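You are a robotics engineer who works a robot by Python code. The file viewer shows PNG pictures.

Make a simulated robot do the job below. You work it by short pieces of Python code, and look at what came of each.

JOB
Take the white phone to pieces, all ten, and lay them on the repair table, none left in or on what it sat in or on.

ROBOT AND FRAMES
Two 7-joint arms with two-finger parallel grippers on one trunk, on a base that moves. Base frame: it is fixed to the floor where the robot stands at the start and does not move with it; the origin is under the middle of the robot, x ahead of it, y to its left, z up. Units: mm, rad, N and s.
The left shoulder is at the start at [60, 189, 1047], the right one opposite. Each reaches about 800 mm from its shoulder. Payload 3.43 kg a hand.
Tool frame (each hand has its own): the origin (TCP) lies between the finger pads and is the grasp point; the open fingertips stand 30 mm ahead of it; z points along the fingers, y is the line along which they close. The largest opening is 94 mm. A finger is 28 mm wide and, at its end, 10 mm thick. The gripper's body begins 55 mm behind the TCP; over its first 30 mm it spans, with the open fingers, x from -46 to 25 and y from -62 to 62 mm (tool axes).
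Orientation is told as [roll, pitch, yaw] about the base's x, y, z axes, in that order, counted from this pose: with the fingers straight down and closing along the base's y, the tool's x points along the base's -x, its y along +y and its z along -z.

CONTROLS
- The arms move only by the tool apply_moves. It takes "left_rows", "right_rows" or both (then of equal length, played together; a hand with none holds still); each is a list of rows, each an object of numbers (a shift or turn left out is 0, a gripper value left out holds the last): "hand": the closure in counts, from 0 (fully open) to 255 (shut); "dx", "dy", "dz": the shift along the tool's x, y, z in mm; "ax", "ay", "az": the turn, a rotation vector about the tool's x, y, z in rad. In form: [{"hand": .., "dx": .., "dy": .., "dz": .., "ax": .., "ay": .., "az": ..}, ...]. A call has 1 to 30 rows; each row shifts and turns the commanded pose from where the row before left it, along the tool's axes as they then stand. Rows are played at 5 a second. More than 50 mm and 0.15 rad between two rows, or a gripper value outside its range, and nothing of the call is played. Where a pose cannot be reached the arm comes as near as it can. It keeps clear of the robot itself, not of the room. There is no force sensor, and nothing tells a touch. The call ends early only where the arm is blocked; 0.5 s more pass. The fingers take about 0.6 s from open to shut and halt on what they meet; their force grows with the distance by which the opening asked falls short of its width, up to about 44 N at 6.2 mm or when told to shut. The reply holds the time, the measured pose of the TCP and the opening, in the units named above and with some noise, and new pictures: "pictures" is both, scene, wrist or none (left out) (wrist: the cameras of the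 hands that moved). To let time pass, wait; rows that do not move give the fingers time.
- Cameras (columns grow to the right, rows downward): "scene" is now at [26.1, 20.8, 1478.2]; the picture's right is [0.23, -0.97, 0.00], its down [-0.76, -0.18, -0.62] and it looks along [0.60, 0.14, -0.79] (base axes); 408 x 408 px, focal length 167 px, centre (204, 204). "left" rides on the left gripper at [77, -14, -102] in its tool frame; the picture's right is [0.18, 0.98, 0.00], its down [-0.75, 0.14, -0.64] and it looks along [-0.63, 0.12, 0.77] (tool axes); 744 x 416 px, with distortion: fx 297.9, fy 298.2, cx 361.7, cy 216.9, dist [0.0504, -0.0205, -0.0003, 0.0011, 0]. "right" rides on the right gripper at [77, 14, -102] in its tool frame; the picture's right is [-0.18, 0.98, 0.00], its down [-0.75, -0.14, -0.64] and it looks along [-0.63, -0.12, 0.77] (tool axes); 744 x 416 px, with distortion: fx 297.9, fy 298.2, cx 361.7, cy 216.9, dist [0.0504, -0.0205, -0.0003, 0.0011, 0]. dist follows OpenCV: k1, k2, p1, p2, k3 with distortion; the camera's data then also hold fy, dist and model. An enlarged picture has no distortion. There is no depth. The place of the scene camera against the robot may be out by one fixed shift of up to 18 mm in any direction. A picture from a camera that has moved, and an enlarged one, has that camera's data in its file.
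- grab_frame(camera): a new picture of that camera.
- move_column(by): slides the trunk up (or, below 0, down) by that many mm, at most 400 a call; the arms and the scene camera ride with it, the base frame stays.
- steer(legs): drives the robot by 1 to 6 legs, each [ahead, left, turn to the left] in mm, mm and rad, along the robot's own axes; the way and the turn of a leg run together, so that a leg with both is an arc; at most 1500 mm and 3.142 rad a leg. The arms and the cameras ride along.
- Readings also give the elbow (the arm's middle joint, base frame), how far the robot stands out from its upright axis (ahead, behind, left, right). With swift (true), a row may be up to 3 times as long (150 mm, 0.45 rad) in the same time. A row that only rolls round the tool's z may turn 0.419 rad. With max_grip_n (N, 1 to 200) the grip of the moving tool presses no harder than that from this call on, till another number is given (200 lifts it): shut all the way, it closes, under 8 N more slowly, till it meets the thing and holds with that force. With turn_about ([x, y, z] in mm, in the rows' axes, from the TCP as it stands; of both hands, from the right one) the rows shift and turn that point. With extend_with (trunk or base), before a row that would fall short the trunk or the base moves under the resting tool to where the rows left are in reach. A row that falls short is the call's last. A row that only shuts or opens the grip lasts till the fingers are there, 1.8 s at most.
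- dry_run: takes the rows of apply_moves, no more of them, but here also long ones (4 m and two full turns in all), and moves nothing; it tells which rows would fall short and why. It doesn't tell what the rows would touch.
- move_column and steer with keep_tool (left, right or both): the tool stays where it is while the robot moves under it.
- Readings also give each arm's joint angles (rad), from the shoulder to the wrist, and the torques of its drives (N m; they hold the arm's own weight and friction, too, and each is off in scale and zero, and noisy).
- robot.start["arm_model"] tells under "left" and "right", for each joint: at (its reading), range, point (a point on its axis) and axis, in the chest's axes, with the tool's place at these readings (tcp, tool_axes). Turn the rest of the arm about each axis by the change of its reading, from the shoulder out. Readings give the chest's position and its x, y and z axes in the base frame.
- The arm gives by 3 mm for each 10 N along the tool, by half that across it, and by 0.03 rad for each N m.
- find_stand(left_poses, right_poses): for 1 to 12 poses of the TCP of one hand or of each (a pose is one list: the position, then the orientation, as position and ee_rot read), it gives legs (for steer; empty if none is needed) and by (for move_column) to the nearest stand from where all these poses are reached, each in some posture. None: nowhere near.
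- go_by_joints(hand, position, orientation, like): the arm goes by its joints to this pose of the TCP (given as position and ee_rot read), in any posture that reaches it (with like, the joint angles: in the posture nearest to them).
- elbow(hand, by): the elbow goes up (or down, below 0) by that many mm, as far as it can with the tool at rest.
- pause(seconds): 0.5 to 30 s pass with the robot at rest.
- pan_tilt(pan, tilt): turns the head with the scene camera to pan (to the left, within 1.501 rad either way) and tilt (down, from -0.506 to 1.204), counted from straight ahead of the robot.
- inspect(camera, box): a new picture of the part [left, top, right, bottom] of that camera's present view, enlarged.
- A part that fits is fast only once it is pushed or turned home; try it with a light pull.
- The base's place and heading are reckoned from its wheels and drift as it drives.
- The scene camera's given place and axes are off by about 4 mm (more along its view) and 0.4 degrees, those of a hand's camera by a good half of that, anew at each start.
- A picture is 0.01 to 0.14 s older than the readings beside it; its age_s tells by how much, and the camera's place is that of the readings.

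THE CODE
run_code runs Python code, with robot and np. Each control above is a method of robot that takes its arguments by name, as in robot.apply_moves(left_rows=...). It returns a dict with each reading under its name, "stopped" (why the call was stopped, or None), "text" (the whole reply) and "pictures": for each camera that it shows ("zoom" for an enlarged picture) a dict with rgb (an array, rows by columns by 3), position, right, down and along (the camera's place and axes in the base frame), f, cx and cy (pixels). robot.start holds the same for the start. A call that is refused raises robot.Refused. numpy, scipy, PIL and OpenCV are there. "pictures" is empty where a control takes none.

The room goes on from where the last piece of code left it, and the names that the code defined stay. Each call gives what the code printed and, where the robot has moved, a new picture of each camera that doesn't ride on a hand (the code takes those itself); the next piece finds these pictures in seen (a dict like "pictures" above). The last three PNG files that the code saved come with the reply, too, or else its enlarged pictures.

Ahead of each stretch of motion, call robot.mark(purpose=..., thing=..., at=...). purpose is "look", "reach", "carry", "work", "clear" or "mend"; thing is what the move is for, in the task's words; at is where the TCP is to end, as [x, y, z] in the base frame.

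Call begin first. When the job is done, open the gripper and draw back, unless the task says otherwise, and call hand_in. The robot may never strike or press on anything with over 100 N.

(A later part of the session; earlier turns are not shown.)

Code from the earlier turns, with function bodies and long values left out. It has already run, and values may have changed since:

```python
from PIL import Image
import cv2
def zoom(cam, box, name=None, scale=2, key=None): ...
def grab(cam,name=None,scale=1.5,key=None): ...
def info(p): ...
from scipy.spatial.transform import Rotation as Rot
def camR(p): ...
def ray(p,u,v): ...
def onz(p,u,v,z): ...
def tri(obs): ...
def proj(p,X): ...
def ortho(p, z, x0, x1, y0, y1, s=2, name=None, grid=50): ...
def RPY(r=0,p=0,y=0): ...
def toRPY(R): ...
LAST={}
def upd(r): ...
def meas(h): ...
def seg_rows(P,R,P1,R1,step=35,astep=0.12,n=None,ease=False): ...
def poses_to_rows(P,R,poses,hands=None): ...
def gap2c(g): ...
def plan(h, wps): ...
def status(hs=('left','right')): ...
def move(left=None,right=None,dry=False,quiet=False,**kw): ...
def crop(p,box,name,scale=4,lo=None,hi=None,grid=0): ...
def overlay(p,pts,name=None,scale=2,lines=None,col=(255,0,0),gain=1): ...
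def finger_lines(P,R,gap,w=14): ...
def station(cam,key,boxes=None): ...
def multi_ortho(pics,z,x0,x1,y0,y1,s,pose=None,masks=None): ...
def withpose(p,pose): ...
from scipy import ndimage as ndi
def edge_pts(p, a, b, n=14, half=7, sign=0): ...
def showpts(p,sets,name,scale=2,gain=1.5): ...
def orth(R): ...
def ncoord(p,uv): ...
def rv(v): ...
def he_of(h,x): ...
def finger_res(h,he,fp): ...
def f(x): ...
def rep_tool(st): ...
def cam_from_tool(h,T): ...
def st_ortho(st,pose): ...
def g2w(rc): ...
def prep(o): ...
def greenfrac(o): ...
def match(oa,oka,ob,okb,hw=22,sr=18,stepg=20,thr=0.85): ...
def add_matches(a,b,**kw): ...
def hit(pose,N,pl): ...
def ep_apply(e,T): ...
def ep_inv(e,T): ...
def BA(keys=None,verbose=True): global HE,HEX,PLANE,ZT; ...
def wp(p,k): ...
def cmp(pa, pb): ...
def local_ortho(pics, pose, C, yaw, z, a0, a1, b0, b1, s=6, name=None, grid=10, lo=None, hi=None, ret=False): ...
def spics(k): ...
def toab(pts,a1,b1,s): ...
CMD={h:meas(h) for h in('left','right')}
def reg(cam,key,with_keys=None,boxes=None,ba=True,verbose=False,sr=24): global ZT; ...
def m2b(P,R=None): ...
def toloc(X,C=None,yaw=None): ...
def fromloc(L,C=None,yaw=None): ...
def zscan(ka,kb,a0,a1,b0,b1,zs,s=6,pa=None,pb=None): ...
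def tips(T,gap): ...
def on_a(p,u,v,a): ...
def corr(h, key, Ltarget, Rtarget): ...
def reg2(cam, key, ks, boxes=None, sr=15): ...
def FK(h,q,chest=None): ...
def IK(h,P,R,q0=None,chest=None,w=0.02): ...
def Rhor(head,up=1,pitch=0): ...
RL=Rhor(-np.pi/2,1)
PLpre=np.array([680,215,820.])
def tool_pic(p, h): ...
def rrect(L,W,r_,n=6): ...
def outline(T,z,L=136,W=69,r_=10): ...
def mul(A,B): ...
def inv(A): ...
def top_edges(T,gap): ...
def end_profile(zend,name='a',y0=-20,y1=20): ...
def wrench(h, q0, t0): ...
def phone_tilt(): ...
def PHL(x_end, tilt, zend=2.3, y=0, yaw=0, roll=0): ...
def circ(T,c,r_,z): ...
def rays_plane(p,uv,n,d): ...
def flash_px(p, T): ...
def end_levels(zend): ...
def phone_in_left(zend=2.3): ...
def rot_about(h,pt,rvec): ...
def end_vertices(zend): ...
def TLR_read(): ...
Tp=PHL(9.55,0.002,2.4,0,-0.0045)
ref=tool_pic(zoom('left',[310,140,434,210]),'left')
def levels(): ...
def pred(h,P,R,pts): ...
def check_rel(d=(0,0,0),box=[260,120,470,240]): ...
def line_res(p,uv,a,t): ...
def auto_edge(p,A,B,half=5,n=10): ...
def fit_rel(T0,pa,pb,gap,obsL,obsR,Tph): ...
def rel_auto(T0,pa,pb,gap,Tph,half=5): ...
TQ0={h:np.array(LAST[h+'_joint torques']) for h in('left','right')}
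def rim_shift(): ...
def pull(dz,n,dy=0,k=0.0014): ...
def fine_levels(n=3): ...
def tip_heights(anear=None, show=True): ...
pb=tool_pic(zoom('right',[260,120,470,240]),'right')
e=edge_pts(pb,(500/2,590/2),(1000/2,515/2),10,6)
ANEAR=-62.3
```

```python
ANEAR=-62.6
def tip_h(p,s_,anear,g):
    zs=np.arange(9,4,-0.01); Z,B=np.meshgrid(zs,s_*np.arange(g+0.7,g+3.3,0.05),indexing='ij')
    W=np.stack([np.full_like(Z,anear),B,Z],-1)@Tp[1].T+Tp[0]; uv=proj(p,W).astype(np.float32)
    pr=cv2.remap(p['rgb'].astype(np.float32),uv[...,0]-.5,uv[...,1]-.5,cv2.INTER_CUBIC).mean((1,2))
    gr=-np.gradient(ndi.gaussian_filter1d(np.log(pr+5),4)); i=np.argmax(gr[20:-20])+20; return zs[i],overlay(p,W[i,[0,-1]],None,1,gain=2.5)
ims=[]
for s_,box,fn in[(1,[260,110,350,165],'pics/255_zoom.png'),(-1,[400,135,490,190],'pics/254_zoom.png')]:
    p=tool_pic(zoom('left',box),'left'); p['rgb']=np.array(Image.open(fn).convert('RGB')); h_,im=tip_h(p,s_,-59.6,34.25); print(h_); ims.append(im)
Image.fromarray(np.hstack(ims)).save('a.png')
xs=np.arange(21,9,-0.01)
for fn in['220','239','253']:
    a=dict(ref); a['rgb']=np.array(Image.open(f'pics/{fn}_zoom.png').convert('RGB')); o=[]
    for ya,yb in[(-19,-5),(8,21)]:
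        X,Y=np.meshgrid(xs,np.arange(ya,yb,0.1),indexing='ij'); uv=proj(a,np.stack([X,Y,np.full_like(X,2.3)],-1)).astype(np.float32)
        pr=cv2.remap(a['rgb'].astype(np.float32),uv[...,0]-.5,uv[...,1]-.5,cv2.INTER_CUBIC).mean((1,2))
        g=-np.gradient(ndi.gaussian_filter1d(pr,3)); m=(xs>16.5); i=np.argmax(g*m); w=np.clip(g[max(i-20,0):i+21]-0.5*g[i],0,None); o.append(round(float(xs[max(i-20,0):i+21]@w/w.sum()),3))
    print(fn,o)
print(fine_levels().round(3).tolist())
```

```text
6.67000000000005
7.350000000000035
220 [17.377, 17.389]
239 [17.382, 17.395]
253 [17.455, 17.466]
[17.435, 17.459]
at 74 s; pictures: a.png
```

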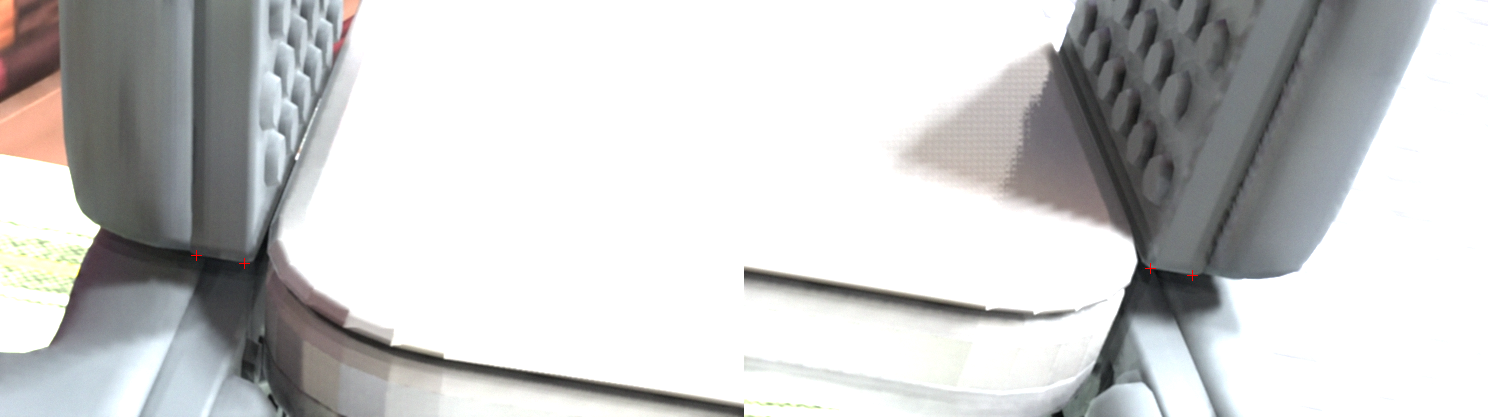

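```python
def state():
    fl=fine_levels(1); th=tip_heights(); w=wrench('right',None,TQ0['right']); wl=wrench('left',None,TQ0['left'])
    print('lift',(fl-[17.377,17.389]).round(3).tolist(),'tips',th.tolist(),'gap',LAST['right_finger_gap'],'F',w[:3].round(1).tolist(),wl[:3].round(1).tolist()); return fl,th
def creep(d1,d2,n=2):
    # raise the finger on the +b side by d1 and the other by d2 (commanded)
    P,R=rot_about('right',[680.5,194,840],[0,-(d1-d2)/69.,0])
    return move(right=[dict(p=P+[0,0,(d1+d2)/2],R=R,n=n)],quiet=True)
creep(1.4,0.0); state()
creep(1.0,0.2); state();
```

```text
lift [0.093, 0.086] tips [6.05, 5.91] gap 68.6 F [-8.6, -2.5, 26.3] [6.6, 1.8, -19.7]
lift [0.023, 0.023] tips [8.8, 8.8] gap 0.1 F [2.6, 1.5, -1.4] [0.5, -1.1, 0.0]
at 76 s; pictures: scene, b.png
```

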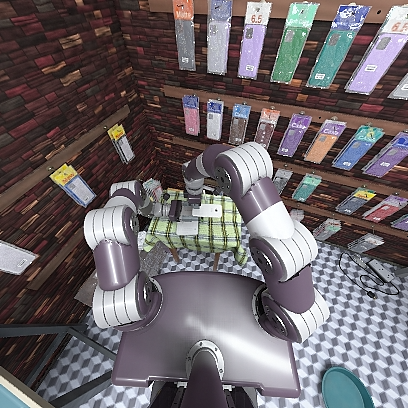

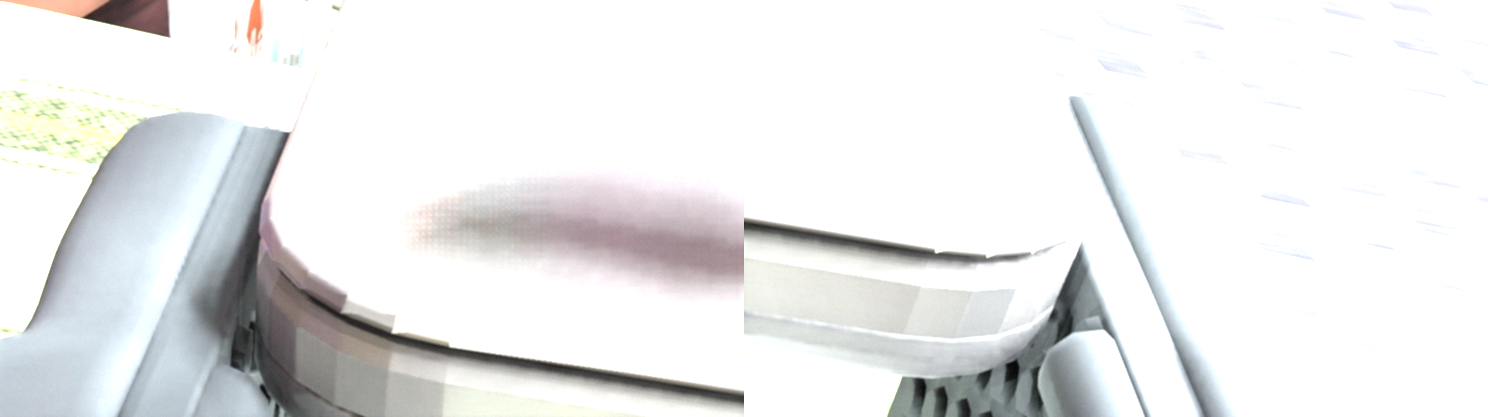

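```python
status(); levels()
a=zoom('left',[300,0,460,150]); crop(a,[100,0,640,417],'a',2.2,10,150)
b=zoom('right',[300,130,440,280]); crop(b,[120,0,620,417],'b',2.2,10,150)
```

```text
left pos [680.1 215.8 820.4] rpy [0.022, 1.542, 1.594] gap 68.3 err [ 0.1   0.43 -0.13] rerr [0.004, 0.001, 0.001] tq [0.53, -10.81, -5.45, -2.21, 0.77, -1.1, 0.06]
right pos [679.1 194.  884.2] rpy [-0.032, 0.001, 1.574] gap 0.1 err [-0.16  0.    0.52] rerr [-0.001, 0.006, 0.003] tq [0.03, -13.35, -9.22, -4.28, -0.01, 0.03, -0.05]
rim 17.44 band/frame 15.2 frame/display 11.96
at 76 s; pictures: a.png, b.png
```

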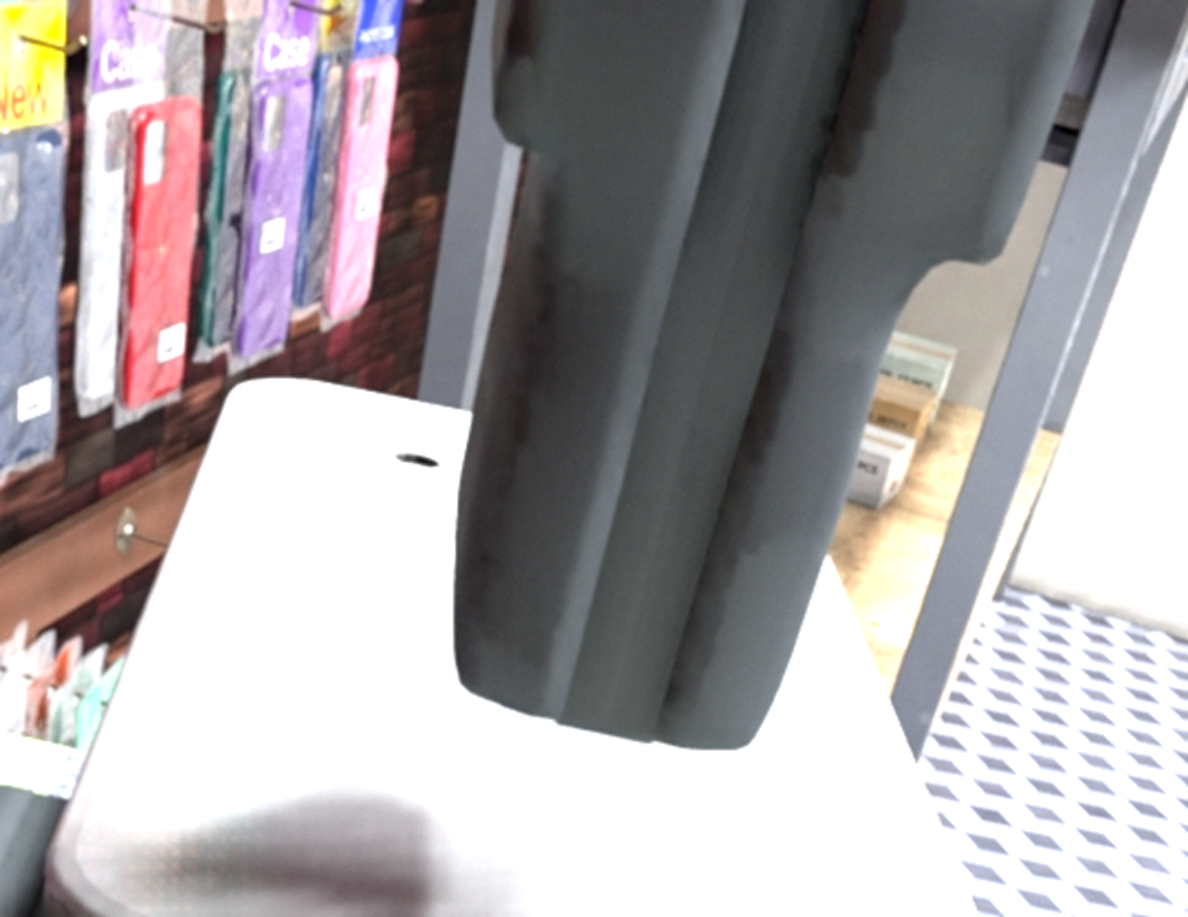

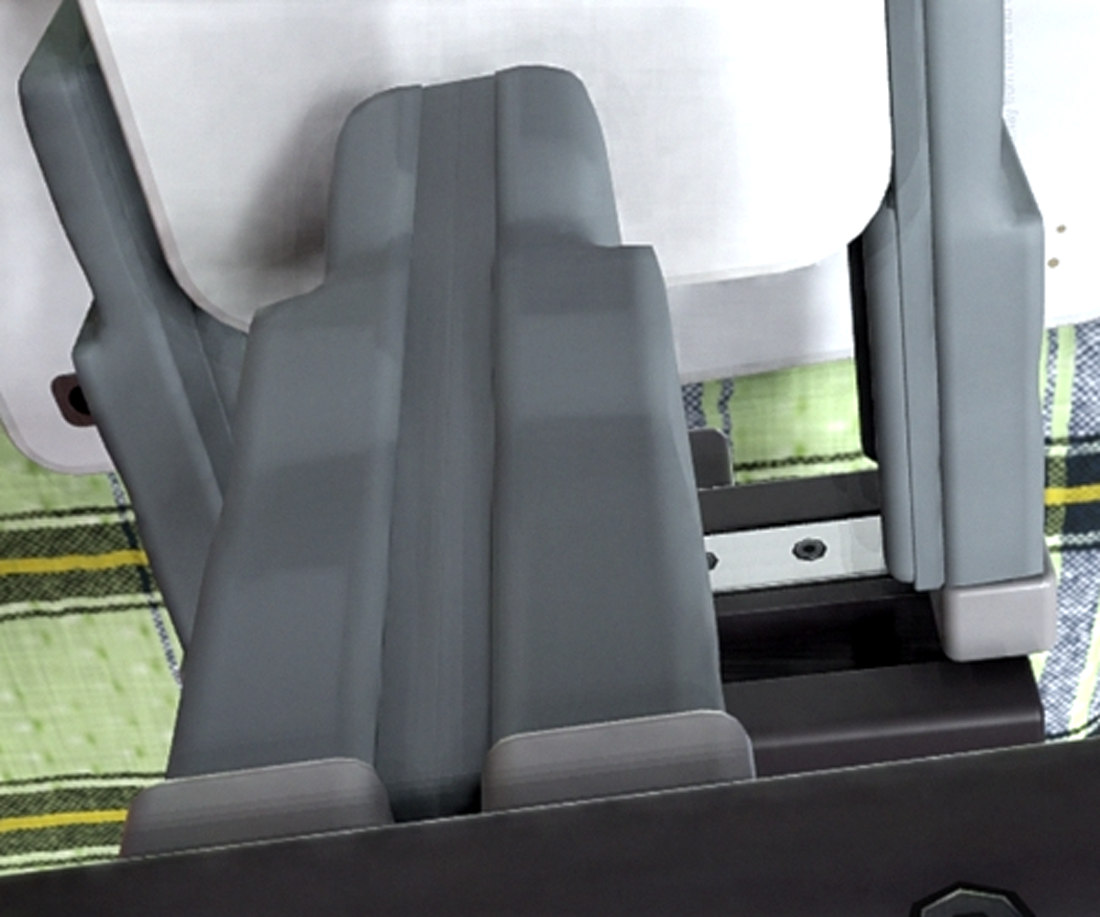

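```python
robot.mark(purpose="mend", thing="white phone's back cover", at=[680,194,867])
r=move(right=[dict(d=[0,0,-4],R=RPY(-0.004,0,np.pi/2),n=3,gap=72),dict(p=[680.4,193,867.0],n=3)],left=[dict(p=PLpre,R=RL,n=3)])
def anear(tip=7.5):
    pb=tool_pic(zoom('right',[260,120,470,240]),'right')
    g=ndi.gaussian_filter(pb['rgb'].astype(float).mean(2),0.8); xs=np.arange(-10,-30,-0.02); zt=30-(8.5-tip)
    X,Y=np.meshgrid(xs,np.arange(-20,-3,0.1),indexing='ij'); uv=proj(pb,np.stack([X,Y,np.full_like(X,zt)],-1)).astype(np.float32)
    pr=cv2.remap(g.astype(np.float32),uv[...,0]-.5,uv[...,1]-.5,cv2.INTER_LINEAR).mean(1); gr=-np.gradient(ndi.gaussian_filter1d(pr,3)); x=xs[np.argmax(gr)]
    return -67.5-x-13.6
def relpose():
    Q=mul(inv(Tp),TLR_read()); return Rot.from_matrix(Q[1]@(np.diag([1,-1,-1.])).T).as_rotvec()
def tip_heights(show=True):
    global ANEAR
    ANEAR=anear(); g=LAST['right_finger_gap']/2; res=[]; ims=[]
    for s_,box in[(1,[255,110,355,166]),(-1,[405,138,505,194])]:
        p=tool_pic(zoom('left',box),'left')
        zs=np.arange(11,4,-0.01); Z,B=np.meshgrid(zs,s_*np.arange(g+0.9,g+3.0,0.05),indexing='ij')
        W=np.stack([np.full_like(Z,ANEAR),B,Z],-1)@Tp[1].T+Tp[0]; uv=proj(p,W).astype(np.float32)
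        pr=cv2.remap(p['rgb'].astype(np.float32),uv[...,0]-.5,uv[...,1]-.5,cv2.INTER_CUBIC).mean((1,2))
        gr=np.abs(np.gradient(ndi.gaussian_filter1d(np.log(pr+5),4))); pk=[i for i in range(20,len(gr)-20) if gr[i]==gr[i-15:i+16].max() and gr[i]>0.5*gr[20:-20].max()]
        i=pk[0]; res.append(zs[i]); ims.append(overlay(p,W[i,[0,-1]],None,1,gain=2.5))
    if show: Image.fromarray(np.hstack(ims)).save('b.png')
    return np.round(res,2)
print(tip_heights(),ANEAR,relpose().round(4).tolist(),fine_levels(1).round(3).tolist())
```

```text
left pos [679.7 215.  819.7] rpy [1.619, 1.569, -3.095] gap 68.3 err [-0.3  0.  -0.3] rerr [-0.0, 0.002, -0.002] tq [0.34, -10.62, -5.4, -1.97, 0.67, -1.17, 0.06]
right pos [680.6 193.7 866.8] rpy [-0.002, 0.004, 1.576] gap 72.5 err [ 0.2  0.7 -0.2] rerr [-0.004, 0.002, 0.005] tq [0.03, -14.47, -9.01, -3.9, -0.02, -0.03, 0.0]
clock 77.6
[9.71 9.09] -62.86000000000018 [0.0043, -0.0, 0.0103] [17.39, 17.402]
at 78 s; pictures: scene, b.png
```

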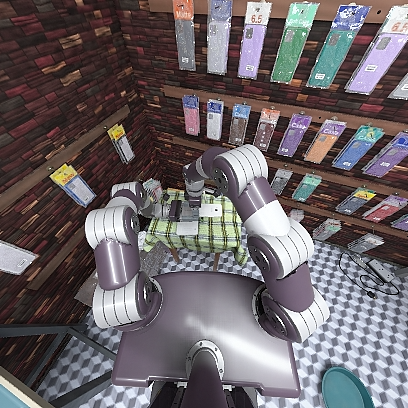

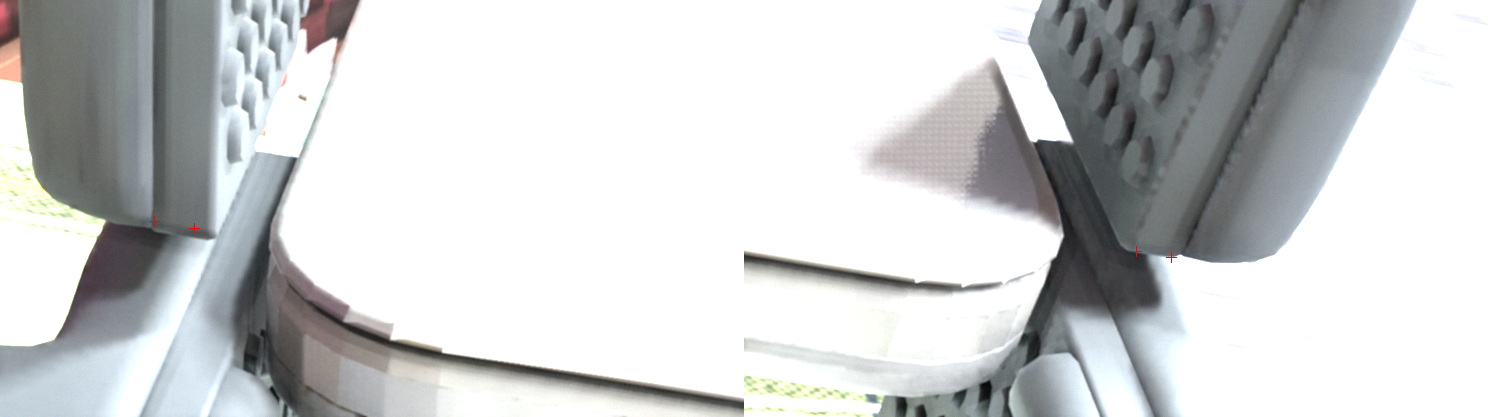

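```python
def tip_heights(show=True):
    global ANEAR
    a0=anear(7.5); g=LAST['right_finger_gap']/2; res=[]; ims=[]
    for s_,box in[(1,[255,110,355,166]),(-1,[405,138,505,194])]:
        p=tool_pic(zoom('left',box),'left')
        zs=np.arange(11,4,-0.01); Z,B=np.meshgrid(zs,s_*np.arange(g+0.7,g+2.2,0.05),indexing='ij')
        W=np.stack([a0+0.72*(Z-7.5),B,Z],-1)@Tp[1].T+Tp[0]; uv=proj(p,W).astype(np.float32)
        pr=cv2.remap(p['rgb'].astype(np.float32),uv[...,0]-.5,uv[...,1]-.5,cv2.INTER_CUBIC).mean((1,2))
        gr=-np.gradient(ndi.gaussian_filter1d(np.log(pr+5),4)); i=np.argmax(gr[20:-20])+20
        res.append(zs[i]); ims.append(overlay(p,W[i,[0,-1]],None,1,gain=2.5))
    ANEAR=a0+0.72*(np.mean(res)-7.5)
    if show: Image.fromarray(np.hstack(ims)).save('b.png')
    return np.round(res,2)
print(tip_heights(),ANEAR)
P,R=rot_about('right',[680.5,193,837],[0,0.002,-0.007])
r=move(right=[dict(p=P+[0,0,-1.3],R=R,n=2)])
print(tip_heights(),ANEAR,relpose().round(4).tolist())
```

```text
[9.04 8.58] -61.916800000000144
right pos [680.1 193.4 866.2] rpy [-0.002, 0.003, 1.568] gap 72.5 err [-0.36  0.4   0.5 ] rerr [-0.003, 0.0, 0.004] tq [-0.22, -13.82, -9.05, -4.28, -0.05, 0.07, 0.03]
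clock 78.2
[7.79 7.15] -61.44160000000015 [0.0041, -0.0004, 0.0034]
at 78 s; pictures: scene, b.png
```

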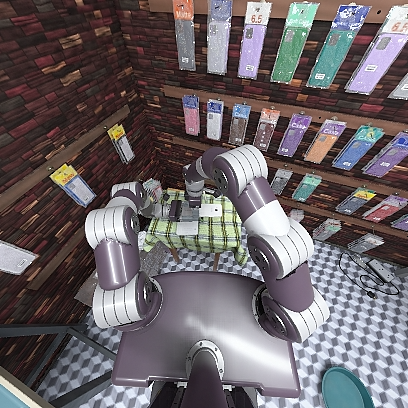

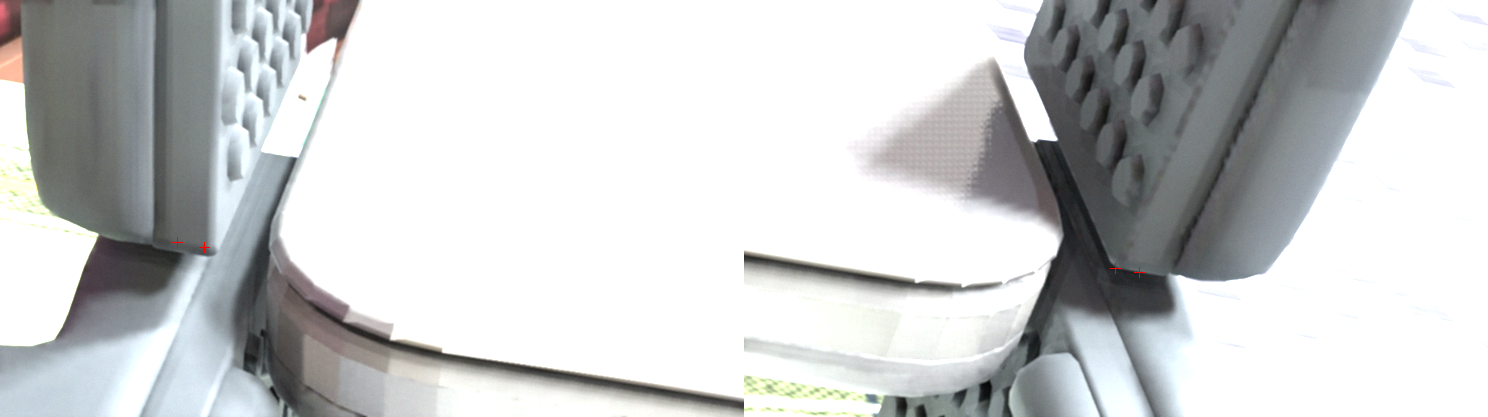

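```python
robot.mark(purpose="work", thing="white phone's back cover", at=[680,193,872])
P,R=rot_about('right',[680.5,193,837],[0,0.003,0])
r=move(right=[dict(p=P,R=R,n=1,gap=0)],max_grip_n=14)
TQ0={h:np.array(LAST[h+'_joint torques']) for h in('left','right')}
L0=fine_levels(2)
def state():
    fl=fine_levels(2); th=tip_heights(); w=wrench('right',None,TQ0['right']); wl=wrench('left',None,TQ0['left'])
    print('lift',(fl-L0).round(3).tolist(),'tips',th.tolist(),'a',round(ANEAR,2),'gap',LAST['right_finger_gap'],'F',w[:3].round(1).tolist(),wl[:3].round(1).tolist(),'rel',relpose().round(4).tolist()); return fl,th
state()
def pull(dz,n,dy=0,k=0.0014,roll=0):
    P,R=rot_about('left',[680.5,194,835],[k*dz,0,0]); P2,R2=rot_about('right',[680.5,193,837],[0,roll,0])
    r=move(right=[dict(p=P2+[0,dy,dz],R=R2,n=n)],left=[dict(p=P,R=R,n=n)],quiet=True); return state()
pull(3.5,3);
```

```text
right pos [680.4 193.6 866.4] rpy [0.004, 0.0, 1.567] gap 68.6 err [-0.15  0.6   0.7 ] rerr [0.0, 0.003, 0.003] tq [0.43, -13.89, -9.1, -4.0, -0.1, 0.19, -0.02]
clock 79.1
lift [-0.001, 0.001] tips [7.26, 7.44] a -61.93 gap 68.6 F [0.0, 0.0, 0.0] [0.0, 0.0, 0.0] rel [-0.0037, 0.0023, 0.0027]
lift [0.008, 0.01] tips [10.1, 8.88] a -62.53 gap 66.7 F [-2.0, 1.0, -1.6] [0.5, -0.8, 2.8] rel [-0.0055, -0.0095, 0.004]
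at 81 s; pictures: scene, b.png
```

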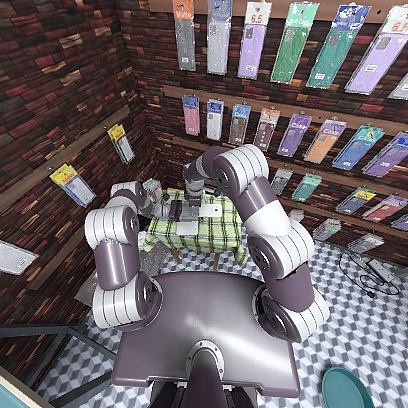

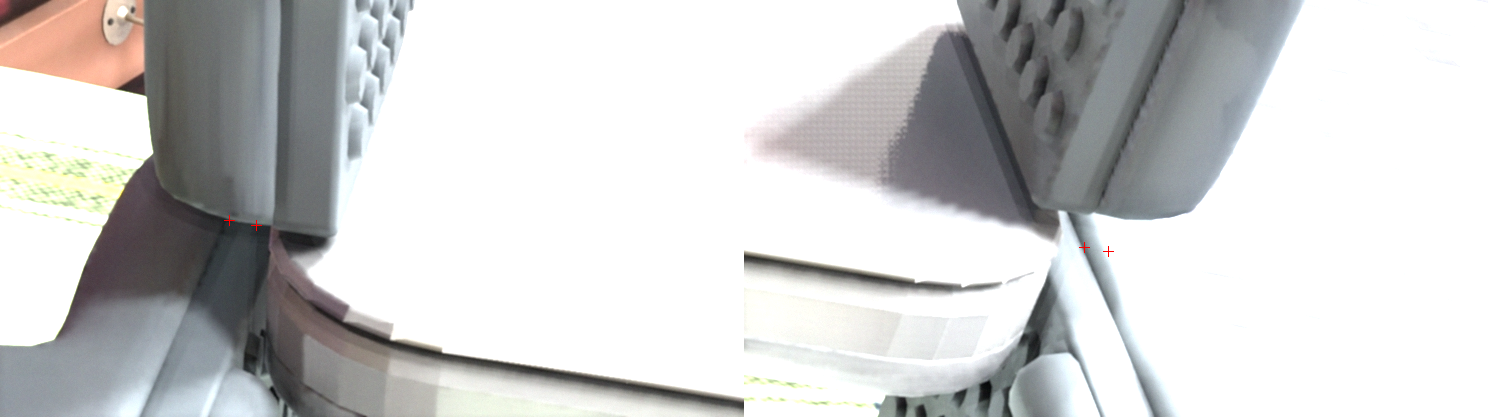

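```python
robot.mark(purpose="mend", thing="white phone", at=[680,152,848])
r=move(right=[dict(d=[0,0,4],n=1,gap=76),dict(n=1),dict(p=[680.4,152,868],R=RPY(0,0,np.pi/2-0.004),n=2),dict(p=[680.4,152,850],n=2)],left=[dict(p=PLpre,R=RL,n=2)])
r=move(right=[dict(n=1,gap=0)],max_grip_n=8)
TQ0={h:np.array(LAST[h+'_joint torques']) for h in('left','right')}
def endpos():
    pb=tool_pic(zoom('right',[260,140,470,258]),'right'); return pb
ps=[endpos()]
for i in range(3):
    r=move(right=[dict(d=[0,3.5,0],n=2)],quiet=True); ps.append(endpos())
    print(wrench('right',None,TQ0['right']).round(1),wrench('left',None,TQ0['left']).round(1),TLR_read()[0],LAST['right_finger_gap'],meas('right')[0]-CMD['right'][0],meas('left')[0]-CMD['left'][0])
levels()
Image.fromarray(np.vstack([np.hstack([p['rgb'] for p in ps[:2]]),np.hstack([p['rgb'] for p in ps[2:]])])).save('a.png')
```

```text
left pos [681.6 213.3 818.8] rpy [0.654, 1.569, 2.223] gap 68.3 err [ 1.6 -1.7 -1.2] rerr [0.001, 0.001, -0.002] tq [0.43, -10.33, -5.27, -1.83, 0.72, -1.12, 0.04]
right pos [680.7 150.8 851. ] rpy [0.006, -0.002, 1.567] gap 76.0 err [ 0.3 -1.2  1. ] rerr [0.002, 0.006, 0.0] tq [-0.34, -14.06, -8.89, -3.57, -0.1, -0.06, 0.05]
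clock 82.9
right pos [680.7 150.9 851.4] rpy [0.006, 0.002, 1.567] gap 68.9 err [ 0.3 -1.1  1.4] rerr [-0.002, 0.006, 0.0] tq [-0.93, -13.92, -8.77, -3.62, 0.14, -0.03, 0.03]
clock 83.9
[ 2.   6.3 -1.8 -0.4  0.5 -0. ] [ 1.6 -2.1 -0.3 -0.3  0.  -0.3] [34.01  1.47 62.9 ] 68.9 [ 0.  -1.9  1.7] [ 0.9  1.6 -1.8]
[-0.2  8.9 -0.9 -0.1  0.2 -0. ] [ 0.1 -6.8  1.7  0.1 -0.   0.3] [33.15  1.84 61.42] 69.0 [ 0.2 -2.   1.3] [ 0.8  3.3 -0.7]
[-0.4  8.6 -1.   0.   0.1  0. ] [ 1.1 -8.7  1.4  0.2 -0.   0.2] [32.08  2.35 58.55] 69.0 [-1.7 -1.8  0.3] [ 0.6  3.4 -0.5]
rim 17.46 band/frame 15.2 frame/display 11.98
at 86 s; pictures: scene, a.png
```

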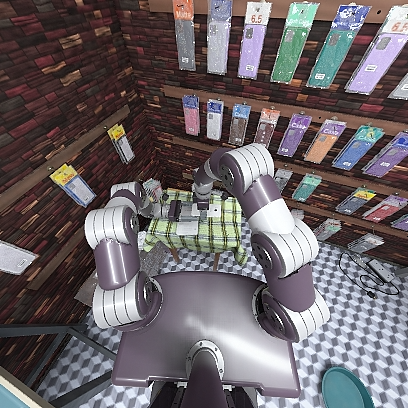

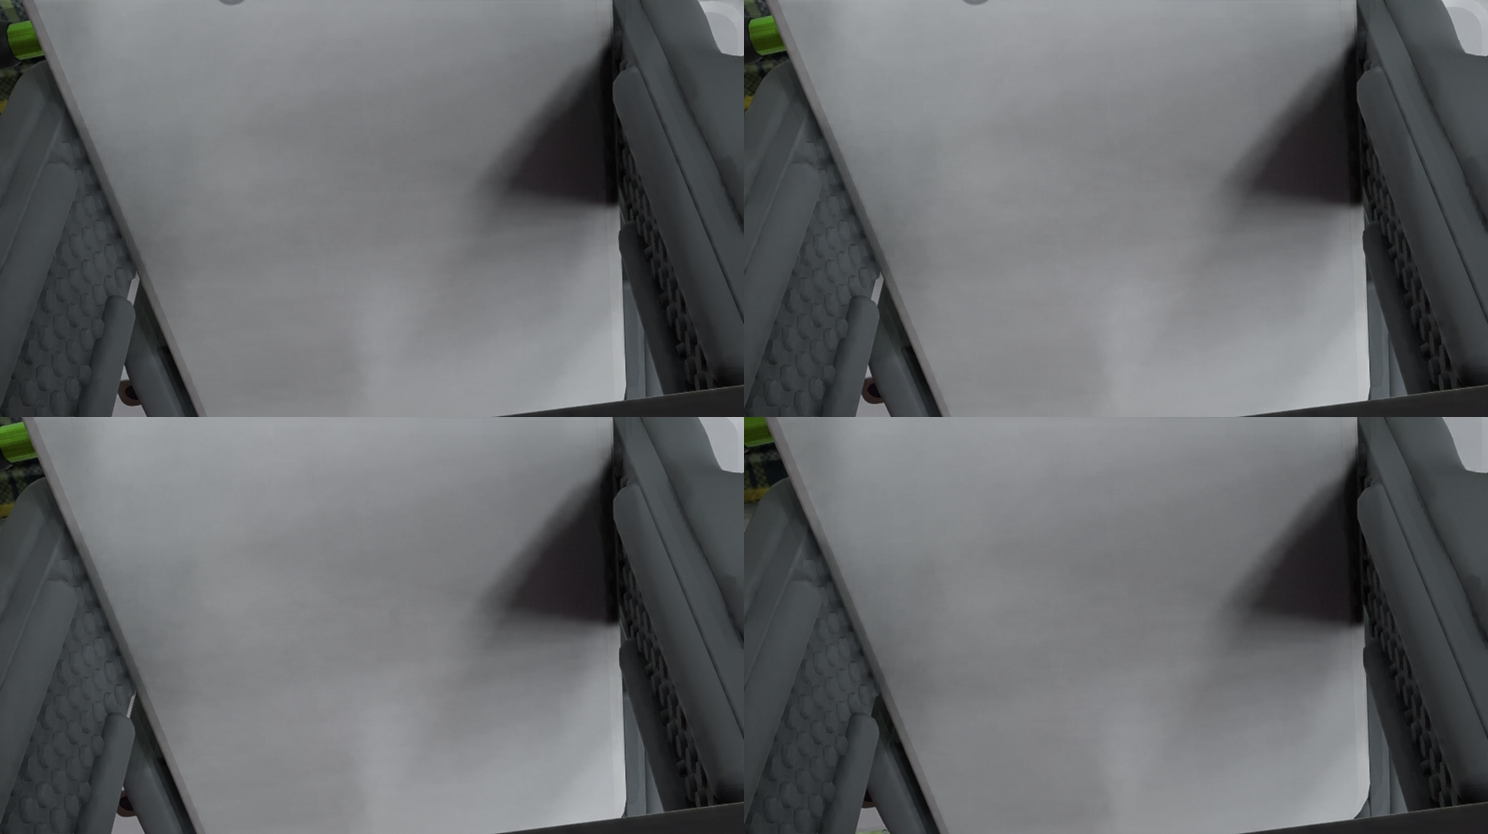

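```python
r=move(right=[dict(d=[0,-5,0],n=2)],quiet=True)
r=move(right=[dict(n=1,gap=0)],max_grip_n=20)
TQ0={'left':np.array([0.5,-10.4,-5.35,-2.0,0.68,-1.12,0.04]),'right':np.array([-0.2,-14.0,-8.85,-3.8,0.0,0,0.02])}
print(wrench('right',None,TQ0['right']).round(1),wrench('left',None,TQ0['left']).round(1),TLR_read()[0])
ps=[endpos()]
for i in range(3):
    r=move(right=[dict(d=[0,5,0],n=3)],quiet=True); ps.append(endpos())
    print(wrench('right',None,TQ0['right']).round(1),wrench('left',None,TQ0['left']).round(1),TLR_read()[0],LAST['right_finger_gap'],meas('right')[0]-CMD['right'][0],meas('left')[0]-CMD['left'][0])
levels()
Image.fromarray(np.vstack([np.hstack([p['rgb'] for p in ps[:2]]),np.hstack([p['rgb'] for p in ps[2:]])])).save('a.png')
```

```text
right pos [679.4 156.  850.5] rpy [0.007, 0.001, 1.568] gap 68.7 err [-1.  -1.5  0.5] rerr [-0.001, 0.007, 0.001] tq [-1.24, -13.91, -9.2, -4.16, 0.34, -0.12, 0.05]
clock 87.5
[ 0.   2.8 -0.2 -0.1  0.1 -0. ] [ 1.2 -2.1 -0.2 -0.1 -0.  -0. ] [32.51  2.3  57.96]
[ 1.2 11.  -1.7 -0.2  0.3 -0.1] [ 0.6 -9.9  0.3 -0.1 -0.1  0.1] [33.43  0.36 57.25] 68.7 [ 0.6 -2.5  1.2] [ 0.4  2.9 -0.7]
[-1.  18.2 -2.1  0.1  0.4  0.1] [  4.3 -17.   -0.2  -0.3  -0.   -0. ] [32.73  1.41 56.99] 68.8 [-0.4 -3.9  0.4] [ 0.3  5.3 -1.5]
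[-0.1 19.9 -1.4  0.1  0.6  0. ] [  3.4 -20.2   0.6  -0.   -0.    0.1] [31.01  0.91 52.56] 68.7 [-0.6 -4.4  0.4] [-1.   5.7 -0.1]
rim 17.46 band/frame 15.22 frame/display 12.0
at 90 s; pictures: scene, a.png
```

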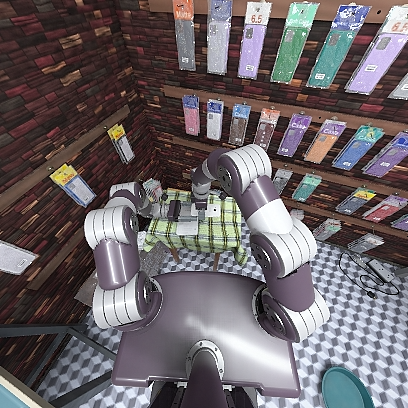

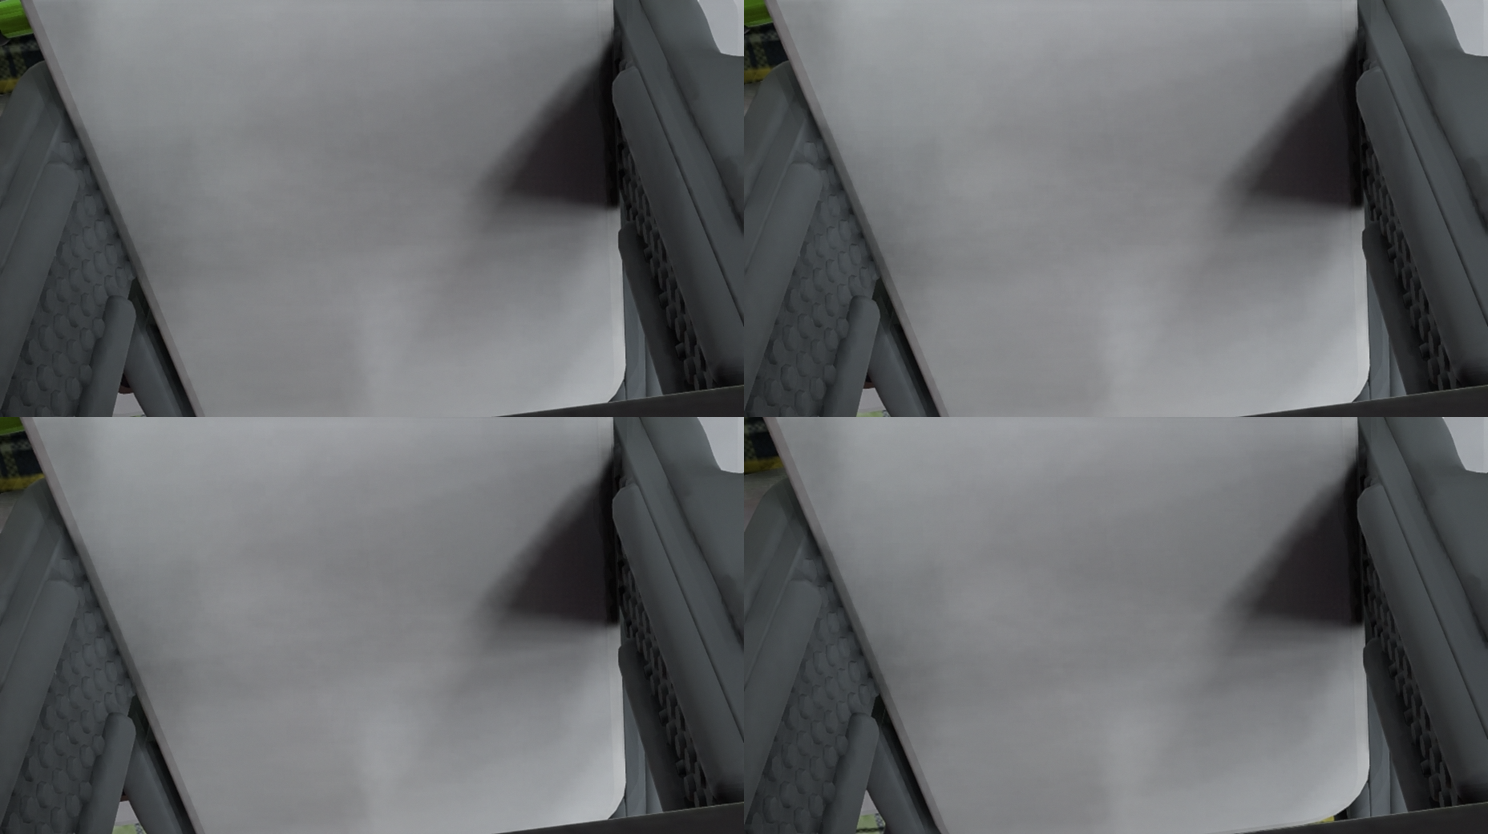

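```python
import inspect as _i
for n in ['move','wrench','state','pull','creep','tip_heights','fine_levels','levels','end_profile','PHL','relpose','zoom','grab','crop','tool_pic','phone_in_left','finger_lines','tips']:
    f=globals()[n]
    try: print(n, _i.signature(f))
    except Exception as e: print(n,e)
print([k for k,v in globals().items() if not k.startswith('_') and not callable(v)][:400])
print(CMD)
print(meas('left'),meas('right'))
pl=grab('left'); pr=grab('right')
from PIL import Image
Image.fromarray(pl['rgb']).resize((1488,832),Image.LANCZOS).save('a.png')
Image.fromarray(pr['rgb']).resize((1488,832),Image.LANCZOS).save('b.png')
```

```text
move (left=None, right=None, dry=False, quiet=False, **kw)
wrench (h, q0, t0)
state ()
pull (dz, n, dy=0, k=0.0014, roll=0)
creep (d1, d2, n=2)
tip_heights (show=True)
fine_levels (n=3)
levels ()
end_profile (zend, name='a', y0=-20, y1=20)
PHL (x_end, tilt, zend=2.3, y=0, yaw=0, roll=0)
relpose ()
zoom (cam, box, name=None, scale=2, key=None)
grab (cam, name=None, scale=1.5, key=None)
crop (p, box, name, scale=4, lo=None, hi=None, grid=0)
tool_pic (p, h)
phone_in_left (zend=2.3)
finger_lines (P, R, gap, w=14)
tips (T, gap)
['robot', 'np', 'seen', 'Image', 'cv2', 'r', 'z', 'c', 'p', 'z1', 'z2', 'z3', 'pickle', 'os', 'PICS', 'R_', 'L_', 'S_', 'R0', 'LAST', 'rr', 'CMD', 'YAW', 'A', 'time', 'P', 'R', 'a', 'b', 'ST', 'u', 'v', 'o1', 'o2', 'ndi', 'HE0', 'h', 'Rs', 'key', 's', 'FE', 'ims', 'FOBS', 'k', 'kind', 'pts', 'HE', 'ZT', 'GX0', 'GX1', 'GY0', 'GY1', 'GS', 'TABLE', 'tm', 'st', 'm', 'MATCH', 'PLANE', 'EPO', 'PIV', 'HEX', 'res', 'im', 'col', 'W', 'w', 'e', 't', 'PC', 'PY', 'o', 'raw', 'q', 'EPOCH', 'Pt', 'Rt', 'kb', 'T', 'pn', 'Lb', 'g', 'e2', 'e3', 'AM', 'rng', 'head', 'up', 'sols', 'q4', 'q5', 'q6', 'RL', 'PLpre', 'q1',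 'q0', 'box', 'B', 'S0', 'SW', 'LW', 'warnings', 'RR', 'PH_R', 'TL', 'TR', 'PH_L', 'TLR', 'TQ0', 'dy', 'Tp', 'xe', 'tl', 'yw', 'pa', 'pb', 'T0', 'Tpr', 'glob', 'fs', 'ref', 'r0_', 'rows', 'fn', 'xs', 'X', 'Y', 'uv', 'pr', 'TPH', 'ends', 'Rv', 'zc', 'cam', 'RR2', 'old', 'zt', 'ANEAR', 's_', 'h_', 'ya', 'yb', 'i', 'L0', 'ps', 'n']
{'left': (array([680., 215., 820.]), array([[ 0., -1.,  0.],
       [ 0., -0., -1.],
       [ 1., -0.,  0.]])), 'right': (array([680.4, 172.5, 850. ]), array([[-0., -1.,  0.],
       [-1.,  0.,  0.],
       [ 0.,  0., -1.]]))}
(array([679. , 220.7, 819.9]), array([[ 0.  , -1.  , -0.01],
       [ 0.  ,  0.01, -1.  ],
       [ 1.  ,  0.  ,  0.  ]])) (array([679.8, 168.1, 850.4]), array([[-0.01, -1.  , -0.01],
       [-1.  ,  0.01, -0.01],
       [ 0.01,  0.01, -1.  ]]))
at 90 s; pictures: a.png, b.png
```

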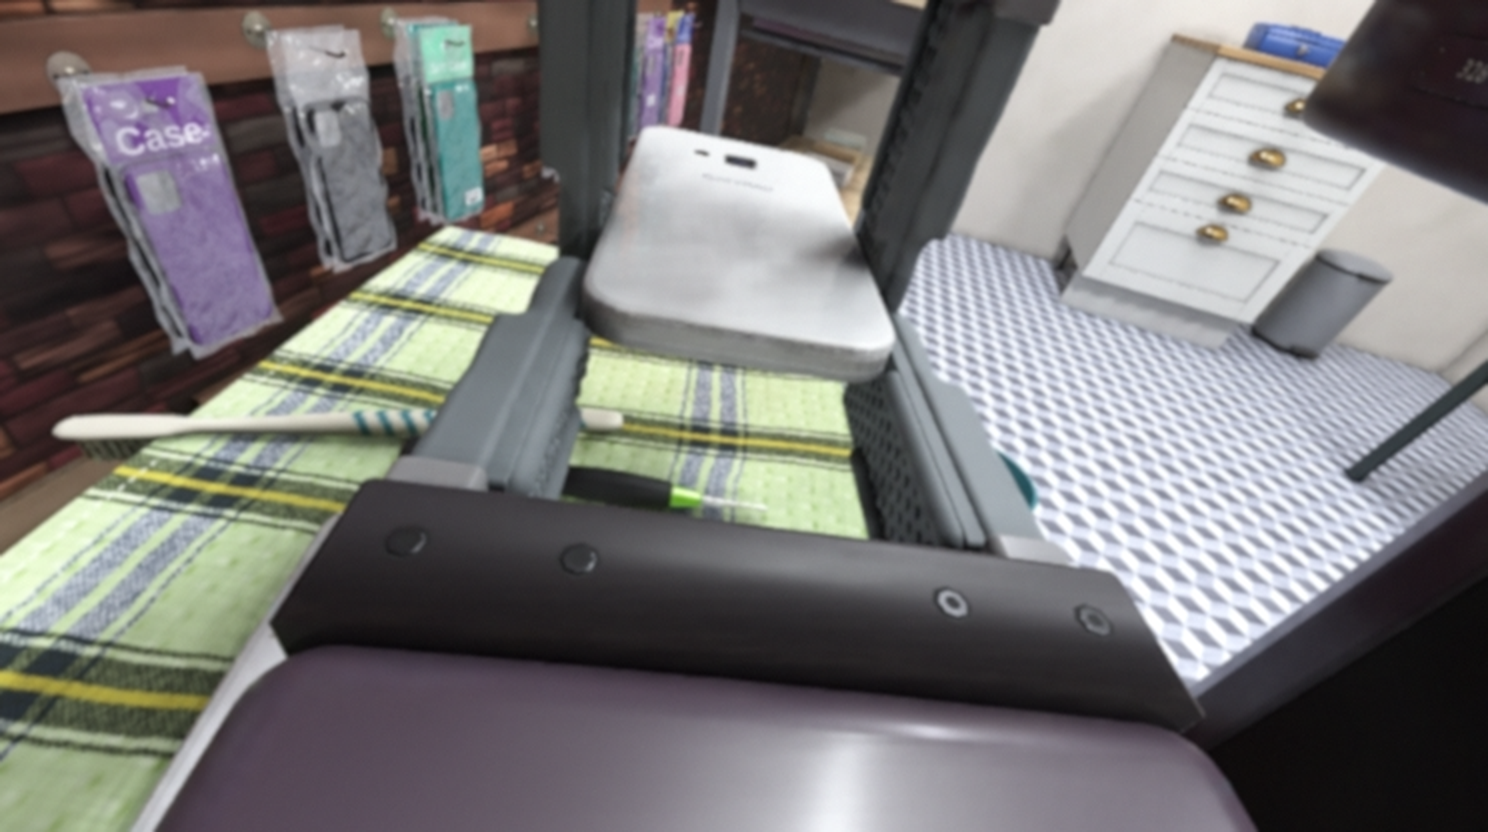

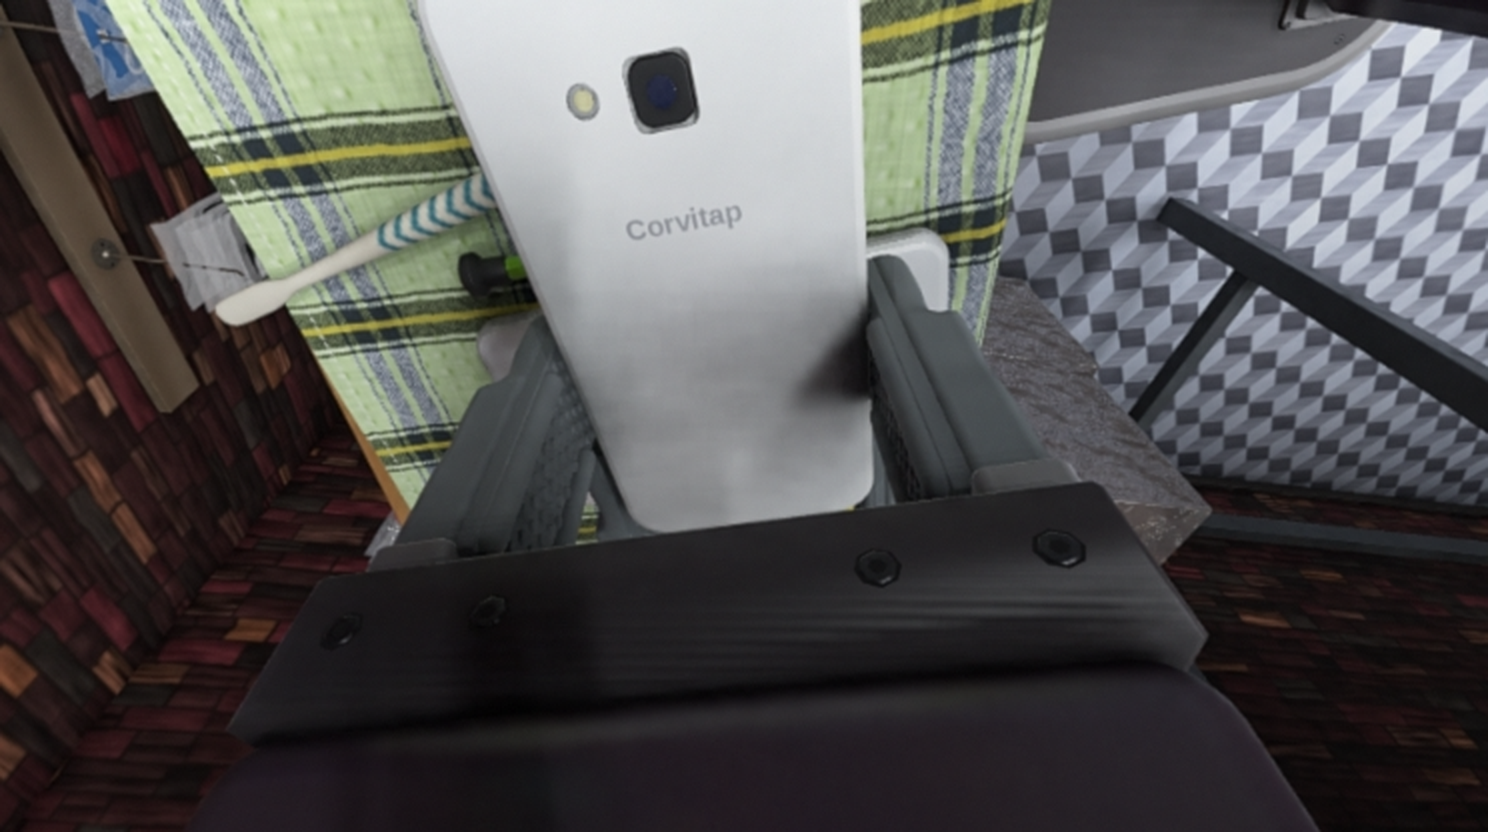

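```python
za=zoom('left',[285,115,455,205],'a',scale=2)
zb=zoom('right',[270,10,370,80],'b',scale=2)
zc=zoom('left',[400,130,470,200],'c',scale=2)
print(za['rgb'].shape if isinstance(za,dict) else type(za))
print(wrench('left',None,TQ0['left']),wrench('right',None,TQ0['right']))
print(L0, ps)
```

```text
(417, 744, 3)
[  3.37 -20.17   0.63  -0.02  -0.05   0.12] [-0.09 19.86 -1.41  0.05  0.58  0.04]
[17.39 17.4 ] [{'position': array([  76.17,   15.08, -101.2 ]), 'right': array([-0.18,  0.98, -0.  ]), 'down': array([-0.75, -0.14, -0.64]), 'along': array([-0.63, -0.12,  0.77]), 'f': 1055.9, 'cx': 360.8, 'cy': 271.4, 'age_s': 0.02, 'rgb': array([[[ 47,  64,  38],
        [ 65,  85,  56],
        [ 69,  91,  60],
        ...,
        [174, 176, 181],
        [175, 177, 182],
        [175, 177, 181]],

       [[ 60,  91,  44],
        [ 84, 117,  68],
        [ 93, 128,  76],
        ...,
        [174, 177, 180],
        [174, 178, 181],
        [174, 178, 181]],

       [[103, 147,  77],
        [ 96, 140,  70],
        [ 91, 137,  64],
        ...,
        [173, 177, 180],
        [174, 178, 181],
        [173, 177, 180]],

       ...,

       [[ 31,  34,  37],
        [ 34,  38,  40],
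        [ 29,  31,  33],
        ...,
        [ 34,  32,  33],
        [ 35,  33,  34],
        [ 34,  32,  34]],

       [[ 32,  36,  39],
        [ 34,  38,  40],
        [ 31,  34,  35],
        ...,
        [ 33,  31,  32],
        [ 33,  31,  33],
        [ 35,  32,  34]],

       [[ 32,  36,  40],
        [ 34,  38,  40],
        [ 35,  38,  38],
        ...,
        [ 34,  32,  34],
        [ 34,  31,  33],
        [ 35,  32,  34]]], shape=(417, 744, 3), dtype=uint8)}, {'position': array([  76.17,   15.08, -101.2 ]), 'right': array([-0.18,  0.98, -0.  ]), 'down': array([-0.75, -0.14, -0.64]), 'along': array([-0.63, -0.12,  0.77]), 'f': 1055.9, 'cx': 360.8, 'cy': 271.4, 'age_s': 0.015, 'rgb': array([[[ 61,  92,  21],
        [ 60,  90,  21],
        [ 59,  90,  21],
        ...,
        [178, 182, 185],
        [180, 183, 187],
        [179, 183, 186]],

       [[ 59,  91,  20],
        [ 59,  89,  20],
        [ 59,  89,  21],
        ...,
        [176, 179, 183],
        [176, 180, 184],
        [177, 181, 185]],

       [[ 60,  91,  21],
        [ 59,  89,  20],
        [ 60,  91,  21],
        ...,
        [175, 179, 184],
        [176, 180, 184],
        [176, 181, 185]],

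       ...,

       [[ 34,  36,  38],
        [ 35,  37,  39],
        [ 30,  33,  34],
        ...,
        [ 37,  36,  37],
        [ 36,  35,  36],
        [ 37,  35,  36]],

       [[ 34,  37,  38],
        [ 35,  37,  38],
        [ 33,  36,  37],
        ...,
        [ 37,  35,  36],
        [ 36,  34,  35],
        [ 37,  34,  36]],

       [[ 32,  35,  37],
        [ 33,  36,  37],
        [ 33,  36,  37],
        ...,
        [ 36,  35,  36],
        [ 37,  36,  37],
        [ 37,  34,  37]]], shape=(417, 744, 3), dtype=uint8)}, {'position': array([  76.17,   15.08, -101.2 ]), 'right': array([-0.18,  0.98, -0.  ]), 'down': array([-0.75, -0.14, -0.64]), 'along': array([-0.63, -0.12,  0.77]), 'f': 1055.9, 'cx': 360.8, 'cy': 271.4, 'age_s': 0.044, 'rgb': array([[[ 43,  61,  16],
        [ 42,  60,  13],
        [ 42,  60,  12],
        ...,
        [171, 175, 178],
        [173, 177, 180],
        [174, 179, 182]],

       [[ 38,  56,  12],
        [ 38,  56,  10],
        [ 38,  55,   9],
        ...,
        [172, 176, 180],
        [172, 177, 181],
        [171, 177, 180]],

       [[ 38,  55,  11],
        [ 38,  55,  10],
        [ 39,  56,  10],
        ...,
        [173, 177, 181],
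        [172, 177, 180],
        [172, 178, 181]],

       ...,

       [[ 34,  35,  37],
        [ 35,  37,  39],
        [ 27,  30,  31],
        ...,
        [ 36,  35,  36],
        [ 36,  35,  36],
        [ 37,  36,  36]],

       [[ 33,  35,  38],
        [ 35,  37,  39],
        [ 30,  32,  34],
        ...,
        [ 37,  35,  37],
        [ 37,  36,  37],
        [ 36,  35,  35]],

       [[ 34,  36,  39],
        [ 35,  38,  40],
        [ 35,  39,  40],
        ...,
        [ 36,  34,  37],
        [ 36,  34,  36],
        [ 37,  35,  37]]], shape=(417, 744, 3), dtype=uint8)}, {'position': array([  76.17,   15.08, -101.2 ]), 'right': array([-0.18,  0.98, -0.  ]), 'down': array([-0.75, -0.14, -0.64]), 'along': array([-0.63, -0.12,  0.77]), 'f': 1055.9, 'cx': 360.8, 'cy': 271.4, 'age_s': 0.039, 'rgb': array([[[ 44,  47,  35],
        [ 42,  46,  35],
        [ 39,  45,  35],
        ...,
        [169, 174, 178],
        [170, 174, 178],
        [170, 174, 177]],

       [[ 32,  35,  24],
        [ 30,  33,  23],
        [ 28,  32,  24],
        ...,
        [169, 174, 178],
        [168, 173, 176],
        [170, 174, 177]],

       [[ 26,  29,  19],
        [ 22,  25,  16],
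        [ 21,  24,  17],
        ...,
        [170, 174, 177],
        [170, 174, 177],
        [170, 174, 177]],

       ...,

       [[ 32,  34,  36],
        [ 29,  31,  32],
        [ 25,  27,  28],
        ...,
        [ 36,  34,  35],
        [ 36,  34,  35],
        [ 35,  33,  35]],

       [[ 33,  34,  36],
        [ 30,  32,  33],
        [ 24,  25,  26],
        ...,
        [ 35,  33,  34],
        [ 35,  34,  35],
        [ 35,  33,  36]],

       [[ 33,  35,  37],
        [ 32,  33,  34],
        [ 25,  26,  27],
        ...,
        [ 35,  34,  35],
        [ 35,  34,  35],
        [ 35,  34,  36]]], shape=(417, 744, 3), dtype=uint8)}]
at 90 s; pictures: a.png, b.png, c.png
```

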